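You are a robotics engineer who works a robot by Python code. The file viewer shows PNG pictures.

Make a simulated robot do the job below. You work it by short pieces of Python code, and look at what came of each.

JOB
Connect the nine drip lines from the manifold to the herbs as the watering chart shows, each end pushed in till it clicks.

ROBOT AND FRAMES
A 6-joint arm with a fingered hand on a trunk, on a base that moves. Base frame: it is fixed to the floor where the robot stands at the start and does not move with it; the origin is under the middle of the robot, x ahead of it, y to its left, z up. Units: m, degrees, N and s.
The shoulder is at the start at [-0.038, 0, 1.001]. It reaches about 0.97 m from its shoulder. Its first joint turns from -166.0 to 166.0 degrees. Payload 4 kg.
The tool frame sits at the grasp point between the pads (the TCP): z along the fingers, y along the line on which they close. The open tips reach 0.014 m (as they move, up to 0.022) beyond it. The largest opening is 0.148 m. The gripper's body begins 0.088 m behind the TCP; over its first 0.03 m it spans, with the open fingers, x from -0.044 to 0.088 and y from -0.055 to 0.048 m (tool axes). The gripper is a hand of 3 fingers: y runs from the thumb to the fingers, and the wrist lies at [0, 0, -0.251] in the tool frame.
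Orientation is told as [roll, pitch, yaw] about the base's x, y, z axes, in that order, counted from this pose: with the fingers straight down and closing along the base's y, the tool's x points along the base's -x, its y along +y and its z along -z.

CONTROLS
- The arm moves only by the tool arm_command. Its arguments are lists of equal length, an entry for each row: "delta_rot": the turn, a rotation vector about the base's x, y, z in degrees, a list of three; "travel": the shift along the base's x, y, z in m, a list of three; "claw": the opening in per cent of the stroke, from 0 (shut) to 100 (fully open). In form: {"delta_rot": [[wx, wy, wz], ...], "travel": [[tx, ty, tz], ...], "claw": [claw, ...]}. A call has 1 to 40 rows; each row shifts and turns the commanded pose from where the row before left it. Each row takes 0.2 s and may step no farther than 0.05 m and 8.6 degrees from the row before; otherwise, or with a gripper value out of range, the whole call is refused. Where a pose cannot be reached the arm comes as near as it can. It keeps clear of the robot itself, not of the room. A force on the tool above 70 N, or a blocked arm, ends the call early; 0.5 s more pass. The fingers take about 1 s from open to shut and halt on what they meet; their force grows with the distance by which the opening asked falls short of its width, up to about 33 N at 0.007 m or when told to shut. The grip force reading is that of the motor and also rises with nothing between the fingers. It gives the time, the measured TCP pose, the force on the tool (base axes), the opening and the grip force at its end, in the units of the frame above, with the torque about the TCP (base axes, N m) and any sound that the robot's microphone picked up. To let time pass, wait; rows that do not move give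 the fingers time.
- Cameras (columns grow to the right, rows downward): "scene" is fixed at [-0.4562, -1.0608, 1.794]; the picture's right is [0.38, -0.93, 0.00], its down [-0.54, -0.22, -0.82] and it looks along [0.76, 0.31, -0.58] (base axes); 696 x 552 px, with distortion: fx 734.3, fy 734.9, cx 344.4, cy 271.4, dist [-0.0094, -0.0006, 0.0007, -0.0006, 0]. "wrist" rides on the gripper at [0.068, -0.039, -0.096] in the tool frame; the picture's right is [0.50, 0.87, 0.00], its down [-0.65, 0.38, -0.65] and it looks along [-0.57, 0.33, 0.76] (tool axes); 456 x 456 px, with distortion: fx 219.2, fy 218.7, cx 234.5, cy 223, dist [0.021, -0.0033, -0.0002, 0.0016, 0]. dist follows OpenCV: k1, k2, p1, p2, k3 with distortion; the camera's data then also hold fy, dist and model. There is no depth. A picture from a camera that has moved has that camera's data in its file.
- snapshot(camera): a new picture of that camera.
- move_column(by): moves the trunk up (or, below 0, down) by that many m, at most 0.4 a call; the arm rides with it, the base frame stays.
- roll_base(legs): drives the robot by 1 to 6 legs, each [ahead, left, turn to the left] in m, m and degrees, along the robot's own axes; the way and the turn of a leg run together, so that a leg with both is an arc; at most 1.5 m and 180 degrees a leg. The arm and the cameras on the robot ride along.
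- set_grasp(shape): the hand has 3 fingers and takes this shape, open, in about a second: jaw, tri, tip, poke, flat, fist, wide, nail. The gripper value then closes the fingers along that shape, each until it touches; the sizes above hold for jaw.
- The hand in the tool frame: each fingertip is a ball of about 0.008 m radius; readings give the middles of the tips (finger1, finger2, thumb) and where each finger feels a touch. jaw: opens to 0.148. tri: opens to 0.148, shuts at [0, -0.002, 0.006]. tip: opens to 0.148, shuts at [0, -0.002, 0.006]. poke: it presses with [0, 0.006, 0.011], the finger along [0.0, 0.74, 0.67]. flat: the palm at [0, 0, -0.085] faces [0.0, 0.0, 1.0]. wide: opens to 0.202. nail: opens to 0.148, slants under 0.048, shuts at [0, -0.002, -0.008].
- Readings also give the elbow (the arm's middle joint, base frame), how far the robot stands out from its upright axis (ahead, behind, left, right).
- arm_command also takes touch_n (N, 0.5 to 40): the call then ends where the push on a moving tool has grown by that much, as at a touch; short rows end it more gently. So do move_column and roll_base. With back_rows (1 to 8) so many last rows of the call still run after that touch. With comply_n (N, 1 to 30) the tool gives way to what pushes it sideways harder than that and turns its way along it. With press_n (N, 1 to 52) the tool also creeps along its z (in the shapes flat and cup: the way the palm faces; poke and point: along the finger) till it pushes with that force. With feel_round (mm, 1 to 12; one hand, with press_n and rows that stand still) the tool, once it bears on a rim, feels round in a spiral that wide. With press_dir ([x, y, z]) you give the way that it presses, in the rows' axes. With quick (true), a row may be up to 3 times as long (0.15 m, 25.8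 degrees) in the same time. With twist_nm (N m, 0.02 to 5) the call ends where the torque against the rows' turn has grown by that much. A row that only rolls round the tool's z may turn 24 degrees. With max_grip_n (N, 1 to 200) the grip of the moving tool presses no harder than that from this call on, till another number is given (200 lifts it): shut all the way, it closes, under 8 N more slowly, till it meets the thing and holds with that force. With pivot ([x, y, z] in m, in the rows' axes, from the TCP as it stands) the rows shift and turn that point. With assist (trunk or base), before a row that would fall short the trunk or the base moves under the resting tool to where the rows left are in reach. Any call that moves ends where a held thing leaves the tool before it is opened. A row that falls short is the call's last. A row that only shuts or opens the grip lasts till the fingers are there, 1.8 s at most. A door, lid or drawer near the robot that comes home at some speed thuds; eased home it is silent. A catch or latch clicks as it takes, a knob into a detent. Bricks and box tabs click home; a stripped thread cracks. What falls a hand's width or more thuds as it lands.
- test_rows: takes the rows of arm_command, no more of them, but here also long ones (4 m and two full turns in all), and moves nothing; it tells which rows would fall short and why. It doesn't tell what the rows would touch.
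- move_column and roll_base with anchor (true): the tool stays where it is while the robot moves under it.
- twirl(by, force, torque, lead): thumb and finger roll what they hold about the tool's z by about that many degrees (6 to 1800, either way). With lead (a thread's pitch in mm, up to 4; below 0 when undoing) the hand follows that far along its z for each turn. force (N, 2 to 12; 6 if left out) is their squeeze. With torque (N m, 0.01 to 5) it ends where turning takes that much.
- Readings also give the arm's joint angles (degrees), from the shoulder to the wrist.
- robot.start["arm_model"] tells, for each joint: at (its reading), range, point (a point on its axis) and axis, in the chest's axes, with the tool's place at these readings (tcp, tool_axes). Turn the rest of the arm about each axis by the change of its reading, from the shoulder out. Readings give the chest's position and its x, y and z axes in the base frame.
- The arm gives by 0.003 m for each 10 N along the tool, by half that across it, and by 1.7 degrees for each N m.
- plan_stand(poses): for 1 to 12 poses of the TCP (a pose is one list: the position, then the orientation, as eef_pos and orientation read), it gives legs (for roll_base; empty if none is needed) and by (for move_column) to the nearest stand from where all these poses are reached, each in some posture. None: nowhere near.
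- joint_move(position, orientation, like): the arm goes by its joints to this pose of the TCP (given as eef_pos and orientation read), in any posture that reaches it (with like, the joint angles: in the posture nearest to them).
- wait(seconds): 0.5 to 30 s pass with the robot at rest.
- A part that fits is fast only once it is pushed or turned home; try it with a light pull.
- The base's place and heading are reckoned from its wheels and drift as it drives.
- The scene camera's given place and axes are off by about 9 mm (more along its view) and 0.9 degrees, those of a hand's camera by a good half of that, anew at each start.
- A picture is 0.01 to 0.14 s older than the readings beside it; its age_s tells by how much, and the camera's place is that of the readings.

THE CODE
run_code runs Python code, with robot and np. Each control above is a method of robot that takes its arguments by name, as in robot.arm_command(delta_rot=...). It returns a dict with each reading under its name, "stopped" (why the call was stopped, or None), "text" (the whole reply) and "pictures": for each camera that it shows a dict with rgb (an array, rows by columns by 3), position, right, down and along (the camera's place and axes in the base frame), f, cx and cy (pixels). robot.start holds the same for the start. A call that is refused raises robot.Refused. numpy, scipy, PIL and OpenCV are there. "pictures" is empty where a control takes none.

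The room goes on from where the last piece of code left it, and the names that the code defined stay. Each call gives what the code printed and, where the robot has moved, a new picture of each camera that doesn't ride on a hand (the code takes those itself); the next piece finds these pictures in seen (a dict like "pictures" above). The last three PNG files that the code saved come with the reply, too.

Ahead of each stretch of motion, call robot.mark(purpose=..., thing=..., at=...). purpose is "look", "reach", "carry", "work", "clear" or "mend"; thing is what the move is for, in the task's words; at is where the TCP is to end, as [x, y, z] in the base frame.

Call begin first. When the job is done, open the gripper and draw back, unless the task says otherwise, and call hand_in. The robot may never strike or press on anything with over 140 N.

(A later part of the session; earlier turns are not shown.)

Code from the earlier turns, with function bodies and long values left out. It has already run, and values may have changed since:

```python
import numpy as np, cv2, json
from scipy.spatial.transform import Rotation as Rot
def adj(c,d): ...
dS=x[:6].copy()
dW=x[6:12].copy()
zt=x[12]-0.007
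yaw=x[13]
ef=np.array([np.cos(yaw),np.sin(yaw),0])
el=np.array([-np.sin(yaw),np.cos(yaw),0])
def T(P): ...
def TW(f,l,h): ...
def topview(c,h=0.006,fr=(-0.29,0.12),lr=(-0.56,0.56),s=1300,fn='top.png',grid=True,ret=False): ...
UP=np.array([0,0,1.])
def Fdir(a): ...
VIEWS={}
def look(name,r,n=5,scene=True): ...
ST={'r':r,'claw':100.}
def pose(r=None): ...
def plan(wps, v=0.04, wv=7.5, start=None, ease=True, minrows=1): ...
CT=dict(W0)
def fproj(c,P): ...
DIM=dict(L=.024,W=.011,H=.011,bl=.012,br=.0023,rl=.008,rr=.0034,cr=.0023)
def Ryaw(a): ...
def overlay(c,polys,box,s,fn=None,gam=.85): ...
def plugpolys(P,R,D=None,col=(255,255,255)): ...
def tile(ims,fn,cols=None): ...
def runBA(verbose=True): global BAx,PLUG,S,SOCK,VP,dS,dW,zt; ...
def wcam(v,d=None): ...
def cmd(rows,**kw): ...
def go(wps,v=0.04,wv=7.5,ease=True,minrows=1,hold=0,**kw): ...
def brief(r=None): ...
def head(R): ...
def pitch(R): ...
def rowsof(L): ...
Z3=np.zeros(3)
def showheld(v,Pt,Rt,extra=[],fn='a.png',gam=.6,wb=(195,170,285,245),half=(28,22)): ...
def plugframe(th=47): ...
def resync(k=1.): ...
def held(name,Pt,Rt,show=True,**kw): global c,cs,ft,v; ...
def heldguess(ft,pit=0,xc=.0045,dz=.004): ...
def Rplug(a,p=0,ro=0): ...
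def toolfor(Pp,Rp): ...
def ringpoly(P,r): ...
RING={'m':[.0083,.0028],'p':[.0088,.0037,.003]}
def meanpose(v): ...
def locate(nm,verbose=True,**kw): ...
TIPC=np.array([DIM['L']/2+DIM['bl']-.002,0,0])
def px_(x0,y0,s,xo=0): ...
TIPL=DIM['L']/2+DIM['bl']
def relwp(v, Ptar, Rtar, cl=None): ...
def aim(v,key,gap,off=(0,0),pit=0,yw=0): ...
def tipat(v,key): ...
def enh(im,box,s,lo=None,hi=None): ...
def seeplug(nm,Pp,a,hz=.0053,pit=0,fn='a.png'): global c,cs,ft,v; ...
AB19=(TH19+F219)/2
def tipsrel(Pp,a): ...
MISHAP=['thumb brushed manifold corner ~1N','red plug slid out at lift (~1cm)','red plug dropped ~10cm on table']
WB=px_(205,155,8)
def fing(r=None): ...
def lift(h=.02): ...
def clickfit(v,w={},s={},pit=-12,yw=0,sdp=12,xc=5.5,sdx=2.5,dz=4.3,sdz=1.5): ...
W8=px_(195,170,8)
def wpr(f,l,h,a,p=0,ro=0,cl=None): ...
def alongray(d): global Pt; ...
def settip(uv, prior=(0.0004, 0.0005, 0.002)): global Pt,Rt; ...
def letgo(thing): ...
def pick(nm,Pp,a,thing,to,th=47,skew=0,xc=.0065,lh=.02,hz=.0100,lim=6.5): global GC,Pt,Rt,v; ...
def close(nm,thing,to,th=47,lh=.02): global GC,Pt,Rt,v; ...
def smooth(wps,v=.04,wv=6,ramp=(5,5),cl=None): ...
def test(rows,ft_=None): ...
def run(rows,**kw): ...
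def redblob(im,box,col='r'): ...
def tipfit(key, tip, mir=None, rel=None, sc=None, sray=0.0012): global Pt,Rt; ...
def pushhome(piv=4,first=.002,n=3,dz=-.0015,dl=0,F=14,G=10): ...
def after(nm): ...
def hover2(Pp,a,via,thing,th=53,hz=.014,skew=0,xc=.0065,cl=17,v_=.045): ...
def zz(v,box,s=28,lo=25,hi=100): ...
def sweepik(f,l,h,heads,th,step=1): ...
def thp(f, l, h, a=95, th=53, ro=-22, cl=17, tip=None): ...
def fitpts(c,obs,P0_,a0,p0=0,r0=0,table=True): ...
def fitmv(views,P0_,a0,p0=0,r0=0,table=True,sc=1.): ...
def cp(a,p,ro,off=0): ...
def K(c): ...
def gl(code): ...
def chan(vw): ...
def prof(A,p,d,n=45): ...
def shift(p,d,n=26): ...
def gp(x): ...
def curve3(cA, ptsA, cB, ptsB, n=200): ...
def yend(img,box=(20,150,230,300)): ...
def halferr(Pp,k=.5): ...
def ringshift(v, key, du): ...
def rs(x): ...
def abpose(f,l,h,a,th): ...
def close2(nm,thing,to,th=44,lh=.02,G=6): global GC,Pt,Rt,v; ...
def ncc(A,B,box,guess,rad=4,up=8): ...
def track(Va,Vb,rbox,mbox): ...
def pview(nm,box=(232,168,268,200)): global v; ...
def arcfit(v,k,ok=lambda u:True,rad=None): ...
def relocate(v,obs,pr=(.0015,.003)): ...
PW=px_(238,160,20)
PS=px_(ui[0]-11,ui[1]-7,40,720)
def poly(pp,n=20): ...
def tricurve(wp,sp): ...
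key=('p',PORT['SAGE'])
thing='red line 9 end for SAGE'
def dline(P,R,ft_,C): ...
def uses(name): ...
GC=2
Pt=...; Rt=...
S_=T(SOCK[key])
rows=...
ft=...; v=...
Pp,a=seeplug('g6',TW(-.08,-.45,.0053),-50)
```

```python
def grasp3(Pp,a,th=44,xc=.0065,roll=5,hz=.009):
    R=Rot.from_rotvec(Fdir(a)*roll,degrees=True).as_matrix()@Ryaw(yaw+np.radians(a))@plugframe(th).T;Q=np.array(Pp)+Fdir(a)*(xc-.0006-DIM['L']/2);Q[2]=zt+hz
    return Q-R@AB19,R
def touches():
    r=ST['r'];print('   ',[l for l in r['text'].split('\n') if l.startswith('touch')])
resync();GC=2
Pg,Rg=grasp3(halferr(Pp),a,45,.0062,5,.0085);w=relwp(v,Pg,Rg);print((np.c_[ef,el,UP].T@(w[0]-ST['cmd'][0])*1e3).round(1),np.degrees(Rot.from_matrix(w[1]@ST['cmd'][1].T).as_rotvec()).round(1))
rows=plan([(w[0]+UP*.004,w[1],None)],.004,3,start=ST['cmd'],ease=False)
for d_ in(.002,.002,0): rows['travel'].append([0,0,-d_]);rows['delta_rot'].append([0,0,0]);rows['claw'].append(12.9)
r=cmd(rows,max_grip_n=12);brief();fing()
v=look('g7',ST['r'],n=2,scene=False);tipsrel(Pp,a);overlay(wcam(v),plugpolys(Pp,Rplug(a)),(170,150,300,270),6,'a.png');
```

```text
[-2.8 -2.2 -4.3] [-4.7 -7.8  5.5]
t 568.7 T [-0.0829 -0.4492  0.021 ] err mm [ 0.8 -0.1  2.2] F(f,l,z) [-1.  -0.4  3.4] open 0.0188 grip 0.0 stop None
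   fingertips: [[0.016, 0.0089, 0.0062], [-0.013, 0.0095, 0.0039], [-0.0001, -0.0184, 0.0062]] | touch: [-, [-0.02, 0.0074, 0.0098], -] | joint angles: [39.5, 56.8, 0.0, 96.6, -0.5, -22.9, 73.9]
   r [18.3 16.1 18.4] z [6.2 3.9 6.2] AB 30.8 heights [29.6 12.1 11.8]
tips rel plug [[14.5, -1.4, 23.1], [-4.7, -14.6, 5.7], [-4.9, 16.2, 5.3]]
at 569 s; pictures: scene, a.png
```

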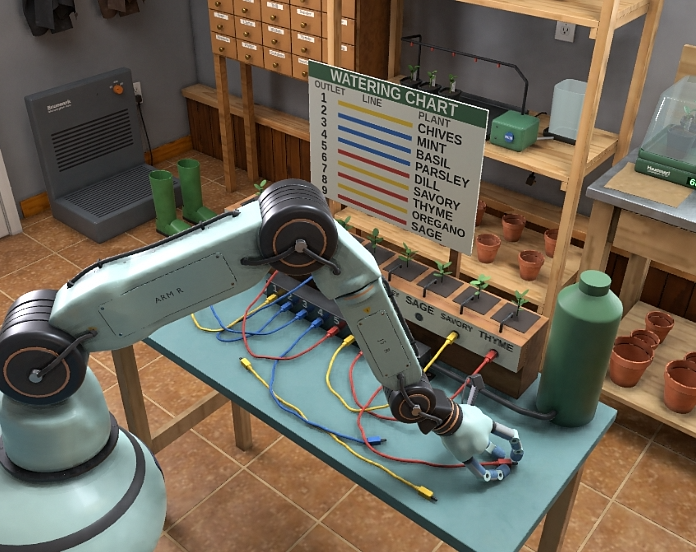

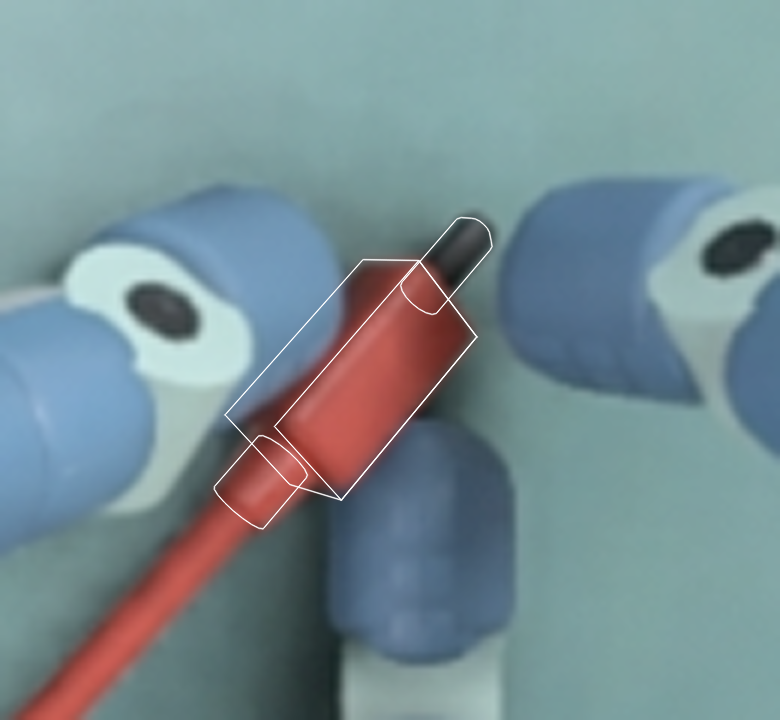

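```python
P,R=pose(ST['r']);ab=R@((np.array(ST['r']['fingertips'])[1:]).mean(0));w_=-Fdir(a)*2.5;sh=ab-Rot.from_rotvec(w_,degrees=True).apply(ab)
r=cmd(rowsof([(sh-UP*.0006-Fdir(a)*.0004,12.9,w_),(-UP*.0008,GC),(-UP*.0008,GC),(-UP*.0006,GC),(Z3,GC),(Z3,GC)]),max_grip_n=6);brief();fing()
robot.mark(purpose='carry',thing=thing,at=list(SOCK[key]-ef*.03+UP*.01))
r=lift(.02)
Pt,Rt=heldguess(r['fingertips'],2,.006,.0052);Pt,Rt=held('g8b',Pt,Rt,sp=(.002,.001,.001),sr=(.05,.3,.1))
```

```text
t 570.0 T [-0.0819 -0.4479  0.0193] err mm [2.  0.3 3.2] F(f,l,z) [1.2 1.4 5.2] open 0.0127 grip 6.2 stop None
   fingertips: [[0.0064, 0.0037, 0.0035], [-0.0105, 0.0087, 0.0049], [0.0008, -0.0127, 0.0052]] | touch: [[0.0024, 0.0059, 0.0102], [-0.0083, 0.0051, 0.0045], [-0.0027, -0.0091, 0.0078]] | joint angles: [38.8, 57.0, 0.0, 96.4, 4.6, -22.9, 68.2]
   r [ 7.4 13.6 12.7] z [3.5 4.9 5.2] AB 24.2 heights [22.1 11.6 12.4]
t 571.2 T [-0.0828 -0.4509  0.0367] err mm [ 0.2 -2.3  0.6] F(f,l,z) [-1.1  0.1 -0.5] open 0.0123 grip 3.3 stop None
   fingertips: [[0.0068, 0.0045, 0.0042], [-0.0118, 0.0068, 0.0063], [0.0003, -0.0137, 0.0063]] | touch: [-, [-0.0086, 0.0012, 0.0062], [-0.003, -0.0081, 0.0061]] | joint angles: [38.9, 54.5, 0.0, 97.6, 4.8, -21.4, 67.8]
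   r [ 8.1 13.6 13.7] z [4.2 6.3 6.3] AB 23.8 heights [39.5 26.7 28.4]
fit e 11.9 [0.8152 0.5301] in hand [ 6.3 -1.  -2.3] rpy [-3.7 -1.1  0.4] tips [  5.1  -1.1  15.7  -3.9 -11.3   2.6  -3.5  12.5   4.7]
held at [-0.0809 -0.4528  0.0234] head -48.2 pitch -0.9 roll -0.9
at 571 s; pictures: scene, a.png
```

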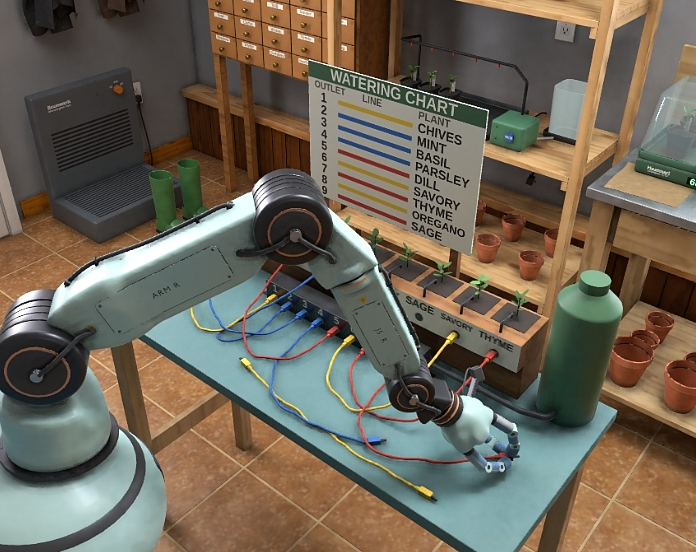

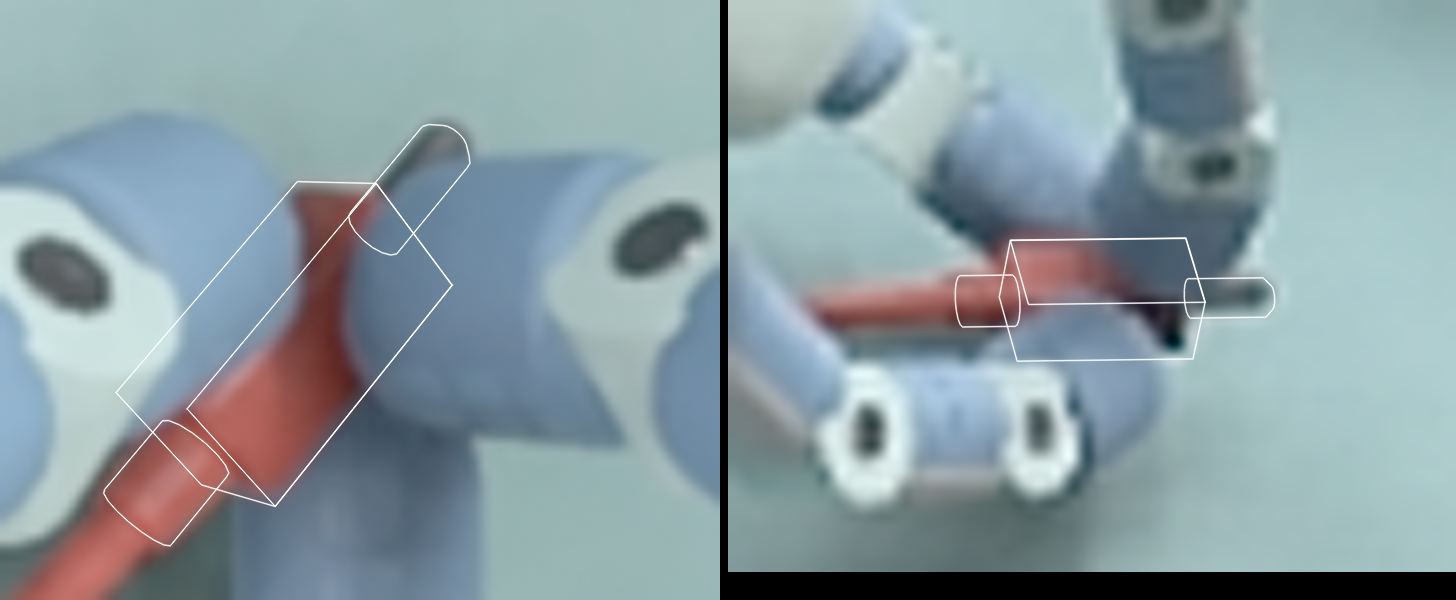

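```python
resync();Pg8,Rg8=Pt.copy(),Rt.copy()
rows=smooth([wpr(-.09,-.435,.07,-40,1),wpr(-.08,-.33,.118,-20,1),wpr(-.05,-.205,.115,-4,1),wpr(-.015,S_[1]-.002,S_[2]+.001,0,1),wpr(S_[0]-.032,S_[1],S_[2],0,1)],.028,cl=GC)
def qview(nm,box=(238,160,274,192),n=4,skip=False):
    global v,ft,PW,PS
    v=look(nm,ST['r'],n=n);ft=np.array(ST['r']['fingertips']);locate(nm,verbose=False,skip=(key,) if skip else ());tipat(v,key)
    P,R=meanpose(v);cc=wcam(v);cs=adj(v['s'],dS);ui=fproj(cs,SOCK[key])[0].astype(int);pl=plugpolys(P+R@Pt,R@Rt)
    ring=[(ringpoly(SOCK[key],RING[key[0]][0]),(255,255,0),'line'),(ringpoly(SOCK[key],.0026),(0,255,255),'line')]
    PW=px_(box[0],box[1],20);PS=px_(ui[0]-18,ui[1]-8,26,720)
    tile([overlay(cc,ring[:1]+pl,(205,155,285,245),8,gam=.6),enh(v['w']['rgb'],(205,155,285,245),8,lo=0,hi=200)],'a.png')
    tile([overlay(dict(cc,rgb=enh(cc['rgb'],(0,0,456,456),1,lo=3,hi=120)),pl[2:3]+ring,box,20,gam=.8),overlay(dict(cs,rgb=enh(cs['rgb'],(0,0,696,552),1,lo=10,hi=200)),pl[2:]+ring[:1],(ui[0]-18,ui[1]-8,ui[0]+7,ui[1]+17),26,gam=1)],'b.png')
if test(rows):
    run(rows,max_grip_n=6.5);qview('g9')
```

```text
rows 18 min [ 23.  36.   0.  98. -49. -33.  69.] max [ 42.  54.   0. 120.   3. -22.  94.] step 9.6 {'table': (21.3, 'f22', 1), 'planter': (18.8, 'f11', 18)}
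every row is in reach
t 575.2 T [ 0.0161 -0.1693  0.1192] err mm [ 0.4  0.5 -1.1] F(f,l,z) [-0.3 -0.2 -1.1] open 0.0115 grip 3.3 stop None
   fingertips: [[0.0077, 0.0041, 0.0044], [-0.0113, 0.0079, 0.0063], [0.0003, -0.0137, 0.0063]] | touch: [-, [-0.0091, 0.002, 0.0066], [-0.0029, -0.0078, 0.0058]] | joint angles: [22.8, 40.4, 0.0, 109.6, -48.5, -28.0, 94.1]
   r [ 8.7 13.8 13.7] z [4.4 6.3 6.3] AB 24.5 heights [122.6 109.6 111.1]
located by 2 rings: shift [-0.7 -0.8  1. ] sd [0.2 0.2 0.3] rot [ 0.01 -0.01 -0.02] res 0.2
tip from socket (f,l,h) mm [-9.8 -0.3 -0.3]
at 576 s; pictures: scene, a.png, b.png
```

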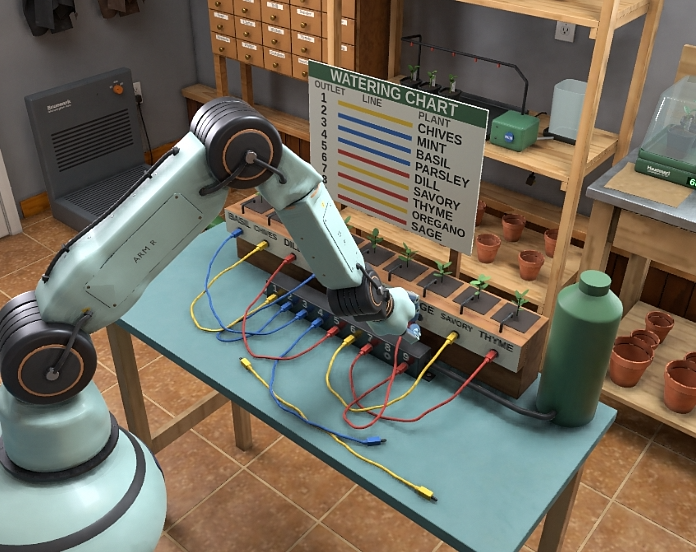

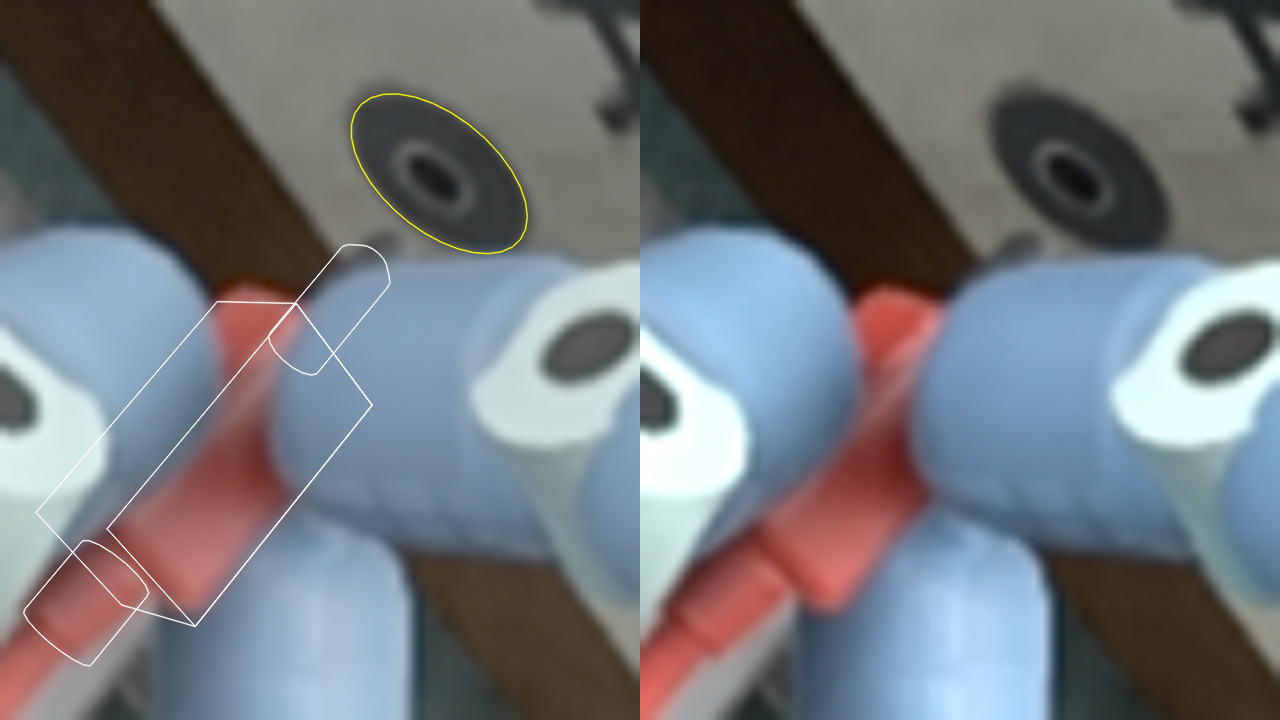

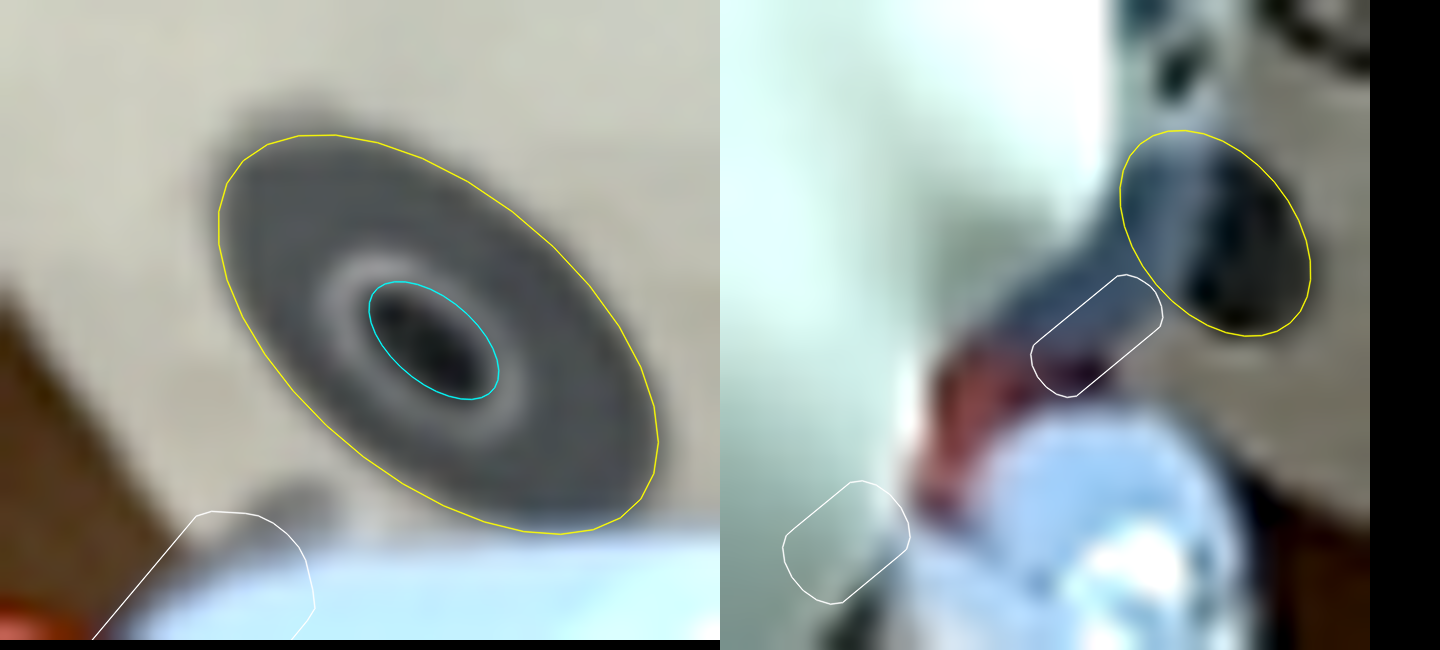

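```python
B11=(205,175,265,240)
tile([enh(VIEWS[n]['w']['rgb'],B11,11,lo=0,hi=180) for n in('g8b','g9')],'a.png')
for n,cl_ in(('g8b',dict(tip=W8(453,143),rel=W8(140,522),rrt=W8(268,497),rlt=W8(197,405),flb=W8(300,195),flt=W8(378,196))),('g9',dict(tip=PW(332,528),rel=WB(52,632),rrt=WB(188,608),rlt=WB(118,525),flb=WB(238,287),flt=WB(305,305)))):
    Pa,Ra=clickfit(VIEWS[n],w=cl_,pit=3,xc=7.5,dz=4.3,sdz=.5)[:2];print(n,'tip in g8 frame',((Pa+Ra[:,0]*TIPL-Pg8-Rg8[:,0]*TIPL)@Rg8*1e3).round(1))
Pt,Rt=Pa,Ra;tipat(v,key)
Pt,Rt=Pg8.copy(),Rg8.copy();settip(np.array(PW(332,528))-(np.array(W8(453,143))-fproj(adj(CT,dW),Pg8+Rg8@TIPC)[0]),prior=(.0007,.0005,.003));tipat(v,key);print(TIPC)
```

```text
xc,lat,dz,yaw,pitch,roll [ 7.8 -1.2  4.2  2.4  4.7 -3.5] res [ 0.1 -0.4 -0.3  0.4  0.1 -0.6 -1.   1.3  0.1 -0.8  0.8  0.1 -0.8  0.9  1.2 -1.7 -0.1 -0.7]
g8b tip in g8 frame [0.5 0.3 1.3]
xc,lat,dz,yaw,pitch,roll [ 7.7 -0.5  4.2  4.5 11.5 -1.1] res [ 0.1  0.5 -0.1  0.8  0.7 -0.2 -1.4  0.7  1.1 -1.4  0.6  0.3 -1.1  0.5  1.  -0.4  0.7  0.2]
g9 tip in g8 frame [0.9 1.5 4.8]
tip from socket (f,l,h) mm [-8.9  1.3  4.5]
tip moved [0.9 0.4 2.5]
tip from socket (f,l,h) mm [-8.9  0.1  2.4]
[0.0207 0.     0.    ]
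at 576 s; pictures: a.png
```

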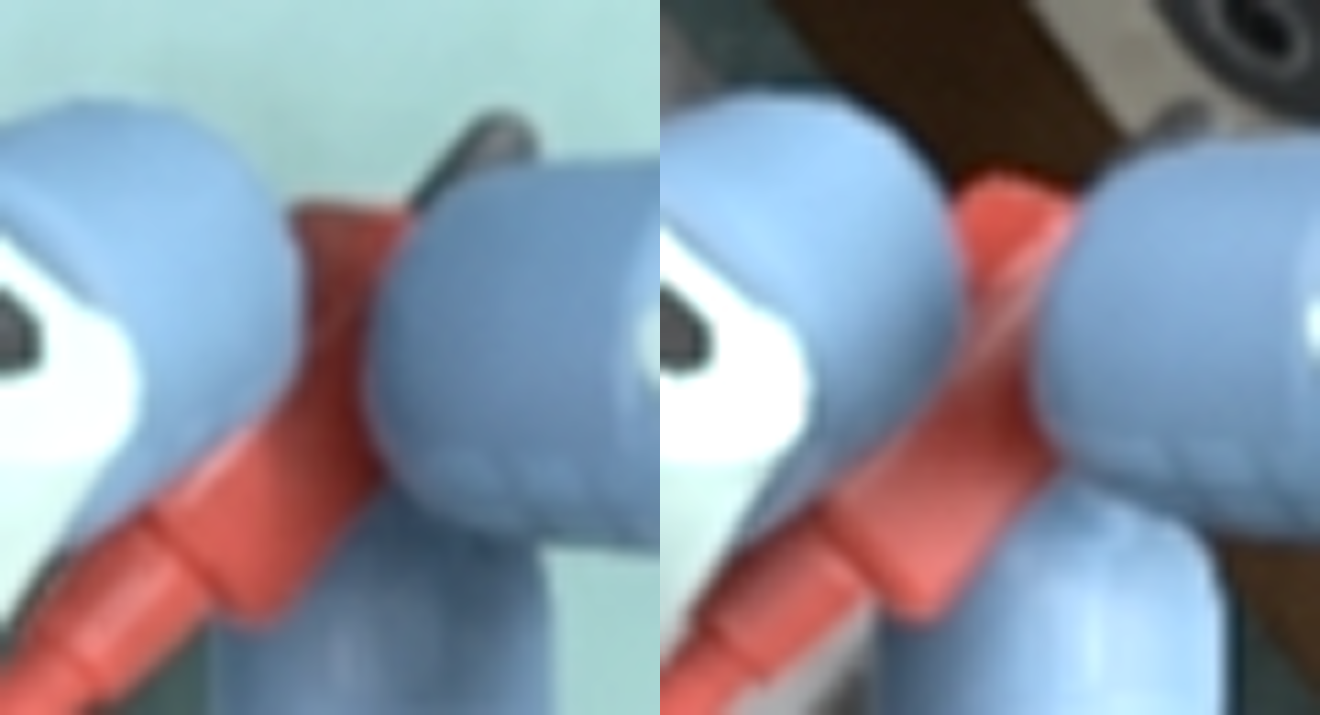

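```python
P,R=meanpose(v);print(head(R@Rt),pitch(R@Rt))
w=aim(v,key,.0028,pit=5.5)
robot.mark(purpose='work',thing='red line 9 end into SAGE',at=list(w[0]+ef*.013))
go([(w[0],w[1],GC)],v=.004,wv=3);brief();fing();qview('h0',box=(238,168,274,200))
for b in((228,186,246,200),(212,214,236,236)): print(ncc(VIEWS['g9']['w']['rgb'],v['w']['rgb'],b,np.array([0.,0]),3))
```

```text
0.7142161336942925 6.084527030866863
t 576.6 T [ 0.0208 -0.1687  0.1176] err mm [-1.   1.3 -0.5] F(f,l,z) [-0.5  0.  -0.5] open 0.0115 grip 2.9 stop None
   fingertips: [[0.0077, 0.0041, 0.0044], [-0.0113, 0.0079, 0.0063], [0.0003, -0.0137, 0.0063]] | touch: [-, [-0.0088, 0.0019, 0.0058], [-0.0032, -0.0081, 0.0056]] | joint angles: [22.2, 40.9, 0.0, 108.1, -49.1, -26.4, 95.7]
   r [ 8.7 13.8 13.7] z [4.4 6.3 6.3] AB 24.5 heights [120.8 108.1 109.5]
located by 1 rings: shift [ 0.6 -0.6  0.3] sd [0.9 0.2 1.3] rot [ 0.   -0.   -0.02] res 0.0
tip from socket (f,l,h) mm [-2.5  0.3 -0.2]
(array([-0.125,  0.25 ]), 0.96)
(array([-0.125,  0.   ]), 1.0)
at 577 s; pictures: scene, a.png, b.png
```

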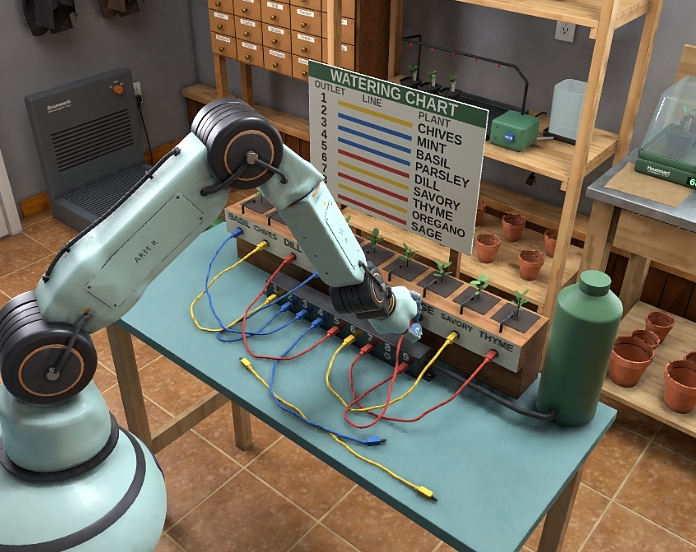

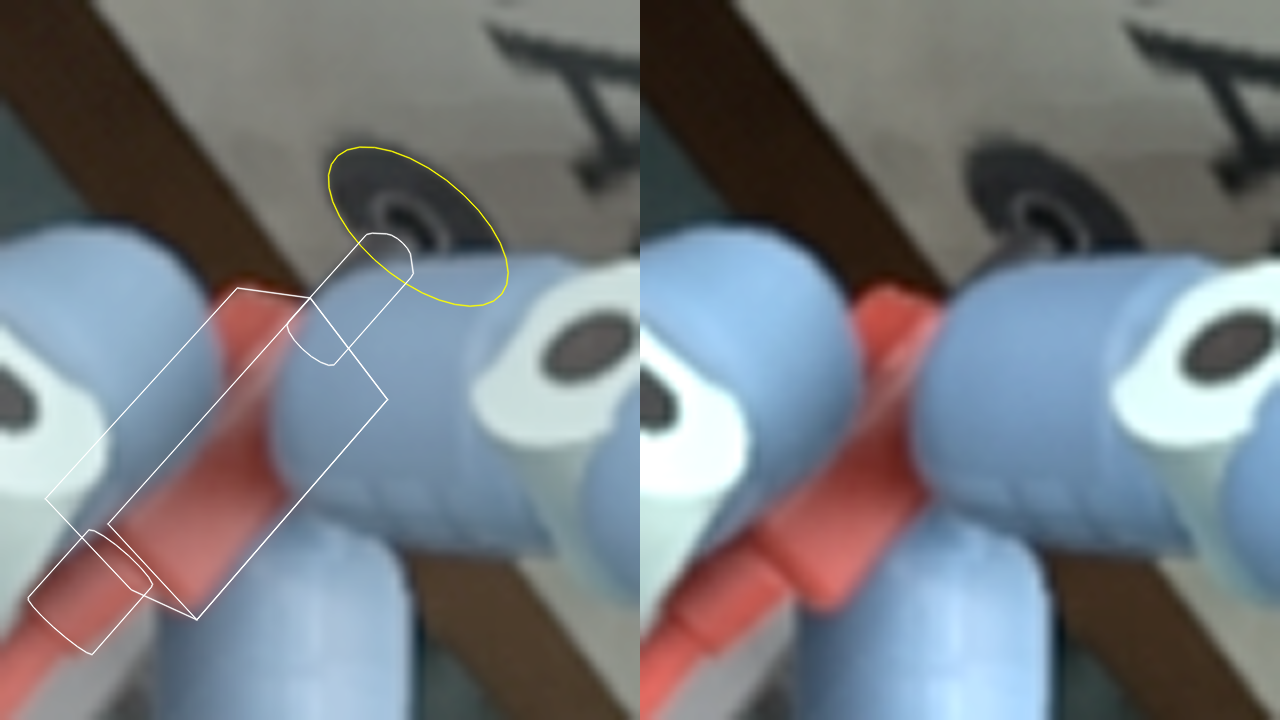

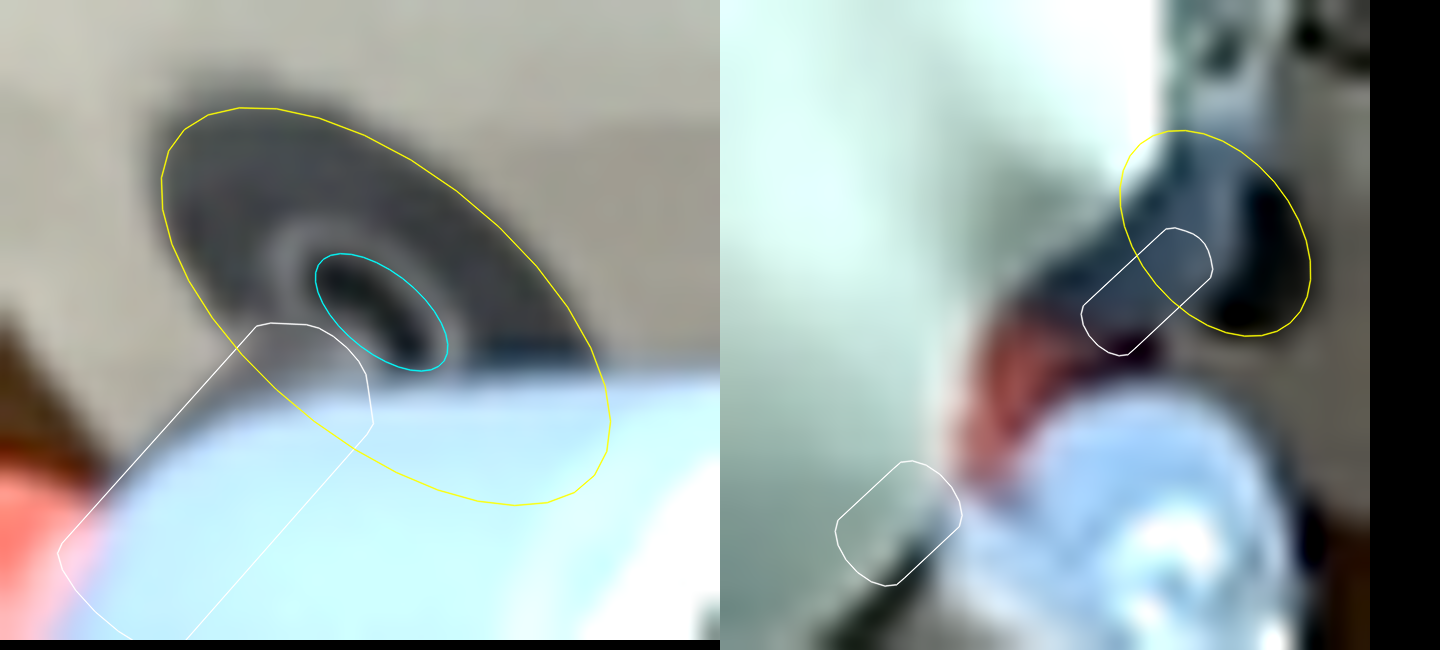

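```python
print(v['ro']);k1=v['ro'][0][1]
x0=arcfit(v,k1);xg=arcfit(VIEWS['g9'],key,ok=lambda u:u[1]<184);xf=arcfit(VIEWS['g9'],key,ok=lambda u:u[1]<184,rad=.4);x1=arcfit(v,key,ok=lambda u:u[1]<183,rad=.4);x1b=arcfit(v,key,ok=lambda u:u[1]<183)
print(ncc(VIEWS['g9']['w']['rgb'],v['w']['rgb'],(246,164,266,182),fproj(wcam(v),SOCK[key])[0]-fproj(wcam(VIEWS['g9']),SOCK[key])[0],3),fproj(wcam(v),SOCK[key])[0]-fproj(wcam(VIEWS['g9']),SOCK[key])[0])
cc=wcam(v);relocate(v,[(k1,v['ro'][0][2]),(key,fproj(cc,SOCK[key])[0]+x1[:2]-xf[:2])]);tipat(v,key)
```

```text
[('h0', ('p', 5), array([161.333 ,  44.6589]))]
('p', 5) n 72 shift px [ 0.2  -0.09  0.48] rms 0.3
('p', 6) n 56 shift px [-0.1  -0.36  0.27] rms 0.21
('p', 6) n 56 shift px [-0.06 -0.28  0.4 ] rms 0.21
('p', 6) n 36 shift px [-0.26 -0.53  0.4 ] rms 0.17
('p', 6) n 36 shift px [-0.48 -0.93  0.07] rms 0.1
(array([-3.375,  5.375]), 0.93) [-2.6136  6.5904]
shift [ 0.5 -0.7  0.6] rot [ 0.   -0.01 -0.01] res [ 0. -0.  0.  0.]
tip from socket (f,l,h) mm [-2.7  0.2  0.1]
at 577 s; pictures: none, as the robot has not moved
```

```python
r=cmd(rowsof([(ef*.0014-UP*.0002,GC),(ef*.0014-UP*.0001,GC),(ef*.0014,GC),(ef*.0014,GC)]),touch_n=3);brief();fing()
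qview('h1',box=(236,170,272,202),n=3,skip=True)
for b in((228,186,246,200),(212,214,236,236)): print(ncc(VIEWS['h0']['w']['rgb'],v['w']['rgb'],b,np.array([0.,0]),3))
```

```text
t 578.5 T [ 0.0275 -0.169   0.1168] err mm [-0.   0.7 -1. ] F(f,l,z) [-2.1 -0.6 -0.5] open 0.011 grip 5.3 stop None
   fingertips: [[0.0077, 0.0041, 0.0044], [-0.0117, 0.0057, 0.0057], [0.0001, -0.0134, 0.0052]] | touch: [-, [-0.0097, 0.002, 0.0051], [-0.0032, -0.007, 0.0058]] | joint angles: [22.0, 41.4, 0.0, 106.9, -49.9, -25.8, 96.8]
   r [ 8.7 13.  13.4] z [4.4 5.7 5.2] AB 22.5 heights [120.  106.8 109.4]
located by 1 rings: shift [ 0.5 -0.1  0.3] sd [0.8 0.2 1.3] rot [ 0.   -0.   -0.01] res 0.0
tip from socket (f,l,h) mm [ 3.4  0.5 -0.8]
(array([0.375, 1.25 ]), 0.82)
(array([-0.75 ,  1.875]), 0.95)
at 579 s; pictures: scene, a.png, b.png
```

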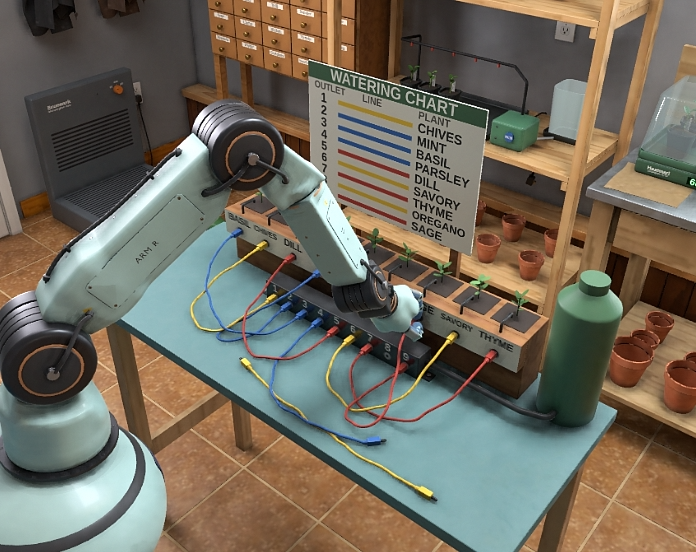

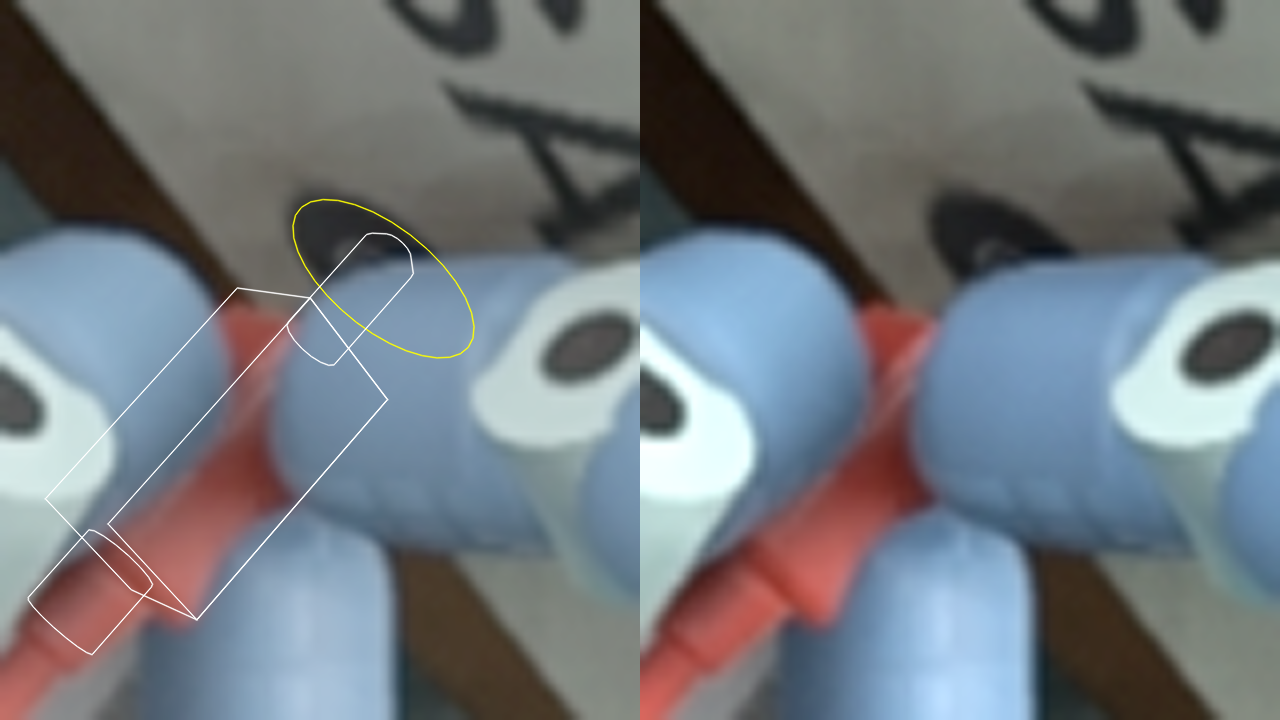

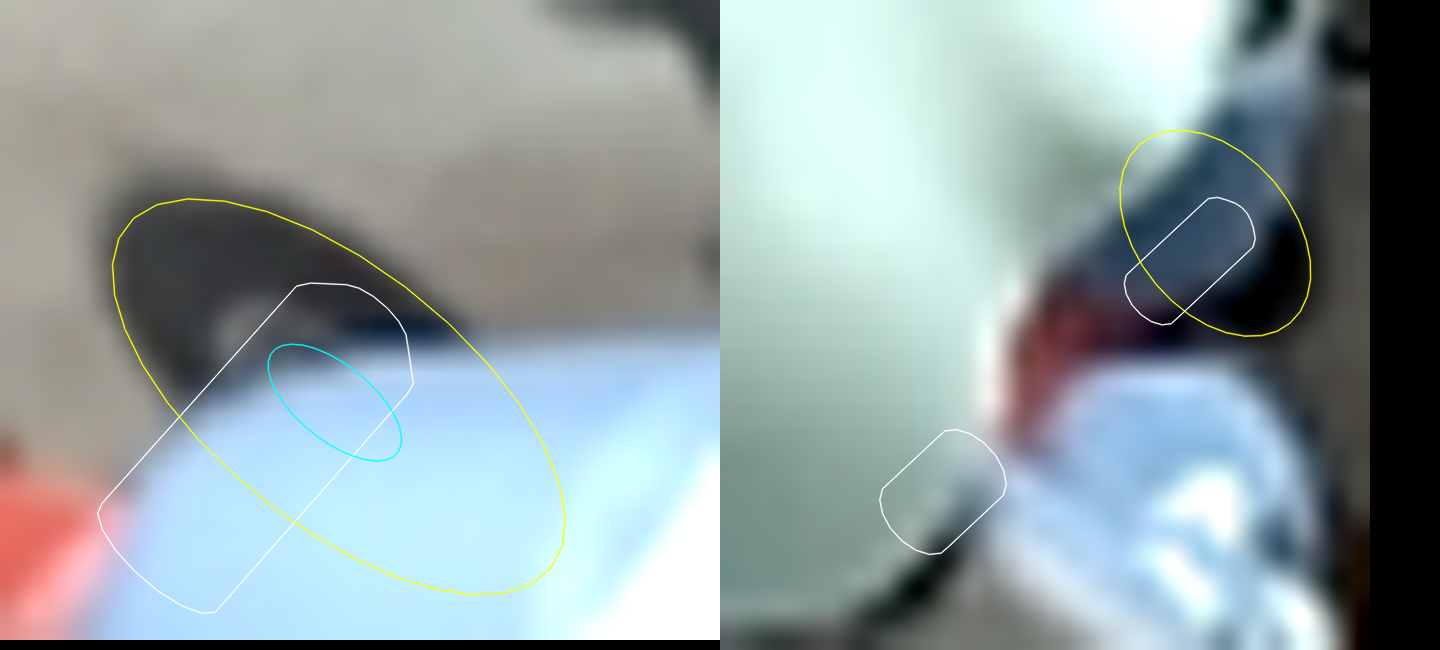

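```python
pushhome(piv=9,first=.003,dz=.0015,dl=0,n=1,F=10,G=10);after('h2')
```

```text
t 579.6 T [ 0.0297 -0.1677  0.1188] err mm [-2.   2.7 -0.5] F(f,l,z) [-5.1 -2.  -0.3] open 0.011 grip 9.8 stop None
   fingertips: [[0.0044, 0.0023, 0.0016], [-0.0101, 0.0066, 0.0049], [0.0003, -0.0114, 0.0048]] | touch: [[0.0023, -0.0019, 0.0086], [-0.0088, 0.0028, 0.0083], [-0.0032, -0.0072, 0.0051]] | joint angles: [22.8, 43.6, 0.0, 110.3, -37.5, -38.5, 83.5]
   r [ 5.  12.1 11.4] z [1.6 4.9 4.8] AB 20.8 heights [122.  110.6 112.5]
located by 1 rings: shift [ 0.4 -0.8  0.2] sd [0.9 0.2 1.2] rot [ 0.   -0.   -0.01] res 0.0
tip from socket (f,l,h) mm [7.  0.9 5.7]
tips rel socket [[-17.4, 0.5, 14.6], [-20.7, -9.5, 3.2], [-20.6, 11.3, 5.1]]
at 580 s; pictures: scene, a.png, top.png
```

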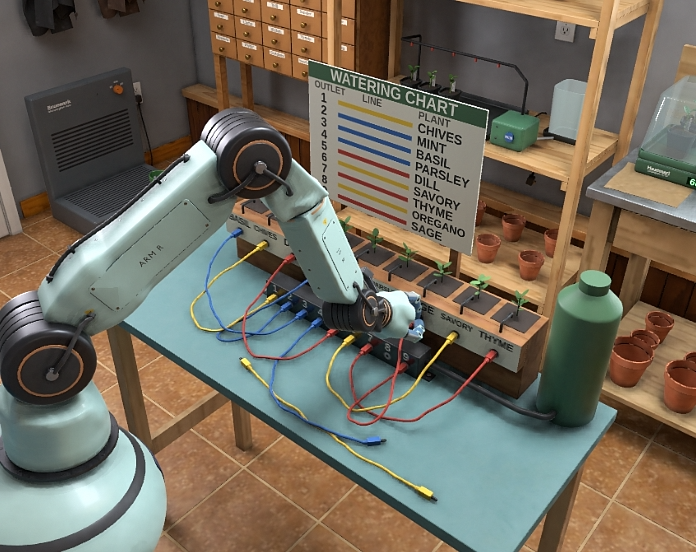

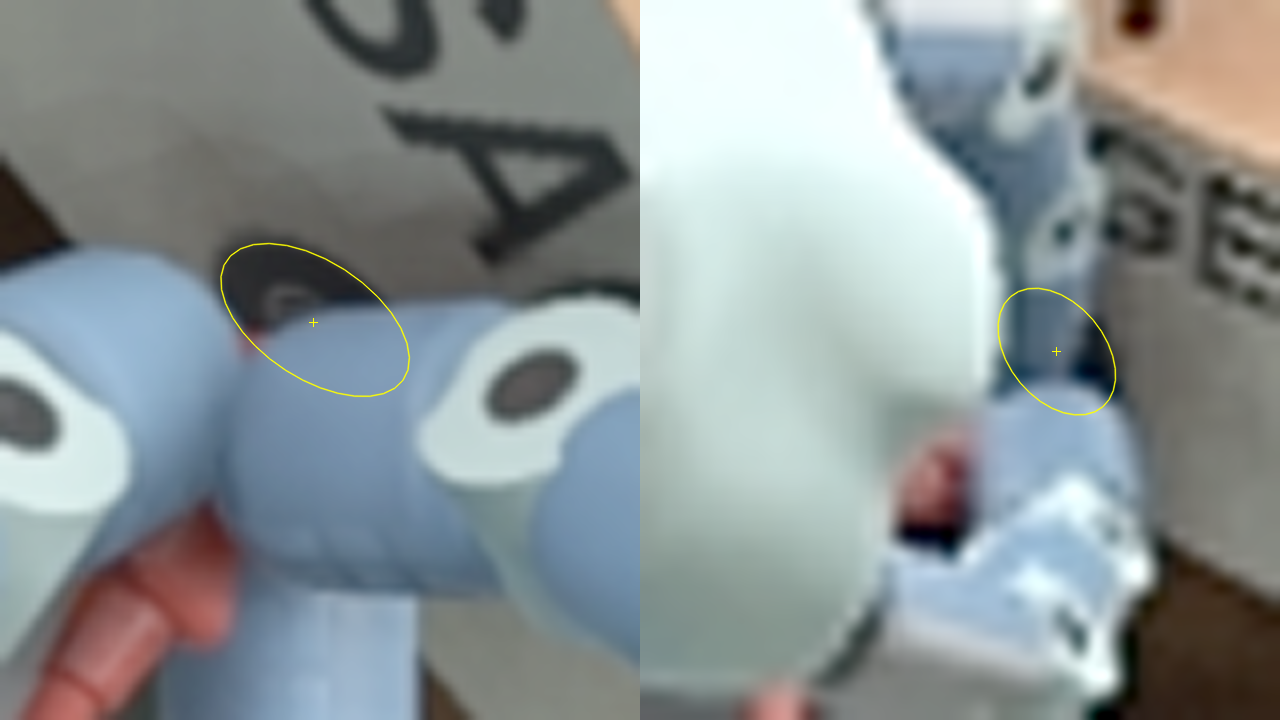

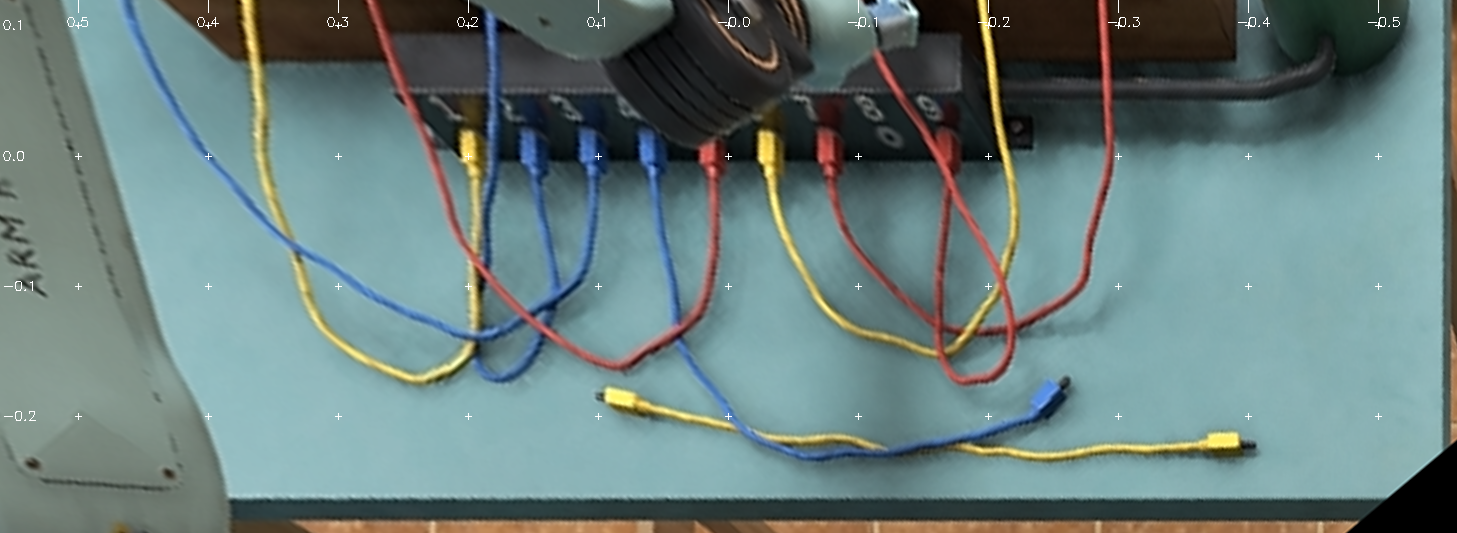

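```python
pushhome(piv=2,first=.003,dz=-.0007,dl=-.001,n=2,F=12,G=11);after('h3')
```

```text
t 580.9 T [ 0.0365 -0.1687  0.1209] err mm [-3.8  3.2  2.3] F(f,l,z) [-8.  -0.3  3.4] open 0.0114 grip 11.0 stop None
   fingertips: [[0.0022, 0.0006, 0.0008], [-0.0094, 0.0055, 0.0047], [0.0003, -0.0115, 0.005]] | touch: [[0.0015, -0.003, 0.0087], [-0.0096, 0.0031, 0.0074], [-0.0027, -0.0069, 0.0048]] | joint angles: [22.5, 44.7, 0.0, 109.6, -35.5, -40.4, 81.8] | heard: snap
   r [ 2.2 10.9 11.5] z [0.8 4.7 5. ] AB 19.6 heights [122.4 113.1 114.4]
located by 1 rings: shift [-0.   0.4  0.1] sd [0.9 0.2 1.2] rot [ 0. -0.  0.] res 0.0
tip from socket (f,l,h) mm [14.   0.4  8.2]
tips rel socket [[-12.8, 0.7, 14.4], [-13.7, -8.6, 5.1], [-13.3, 10.9, 6.4]]
at 581 s; pictures: scene, a.png, top.png
```

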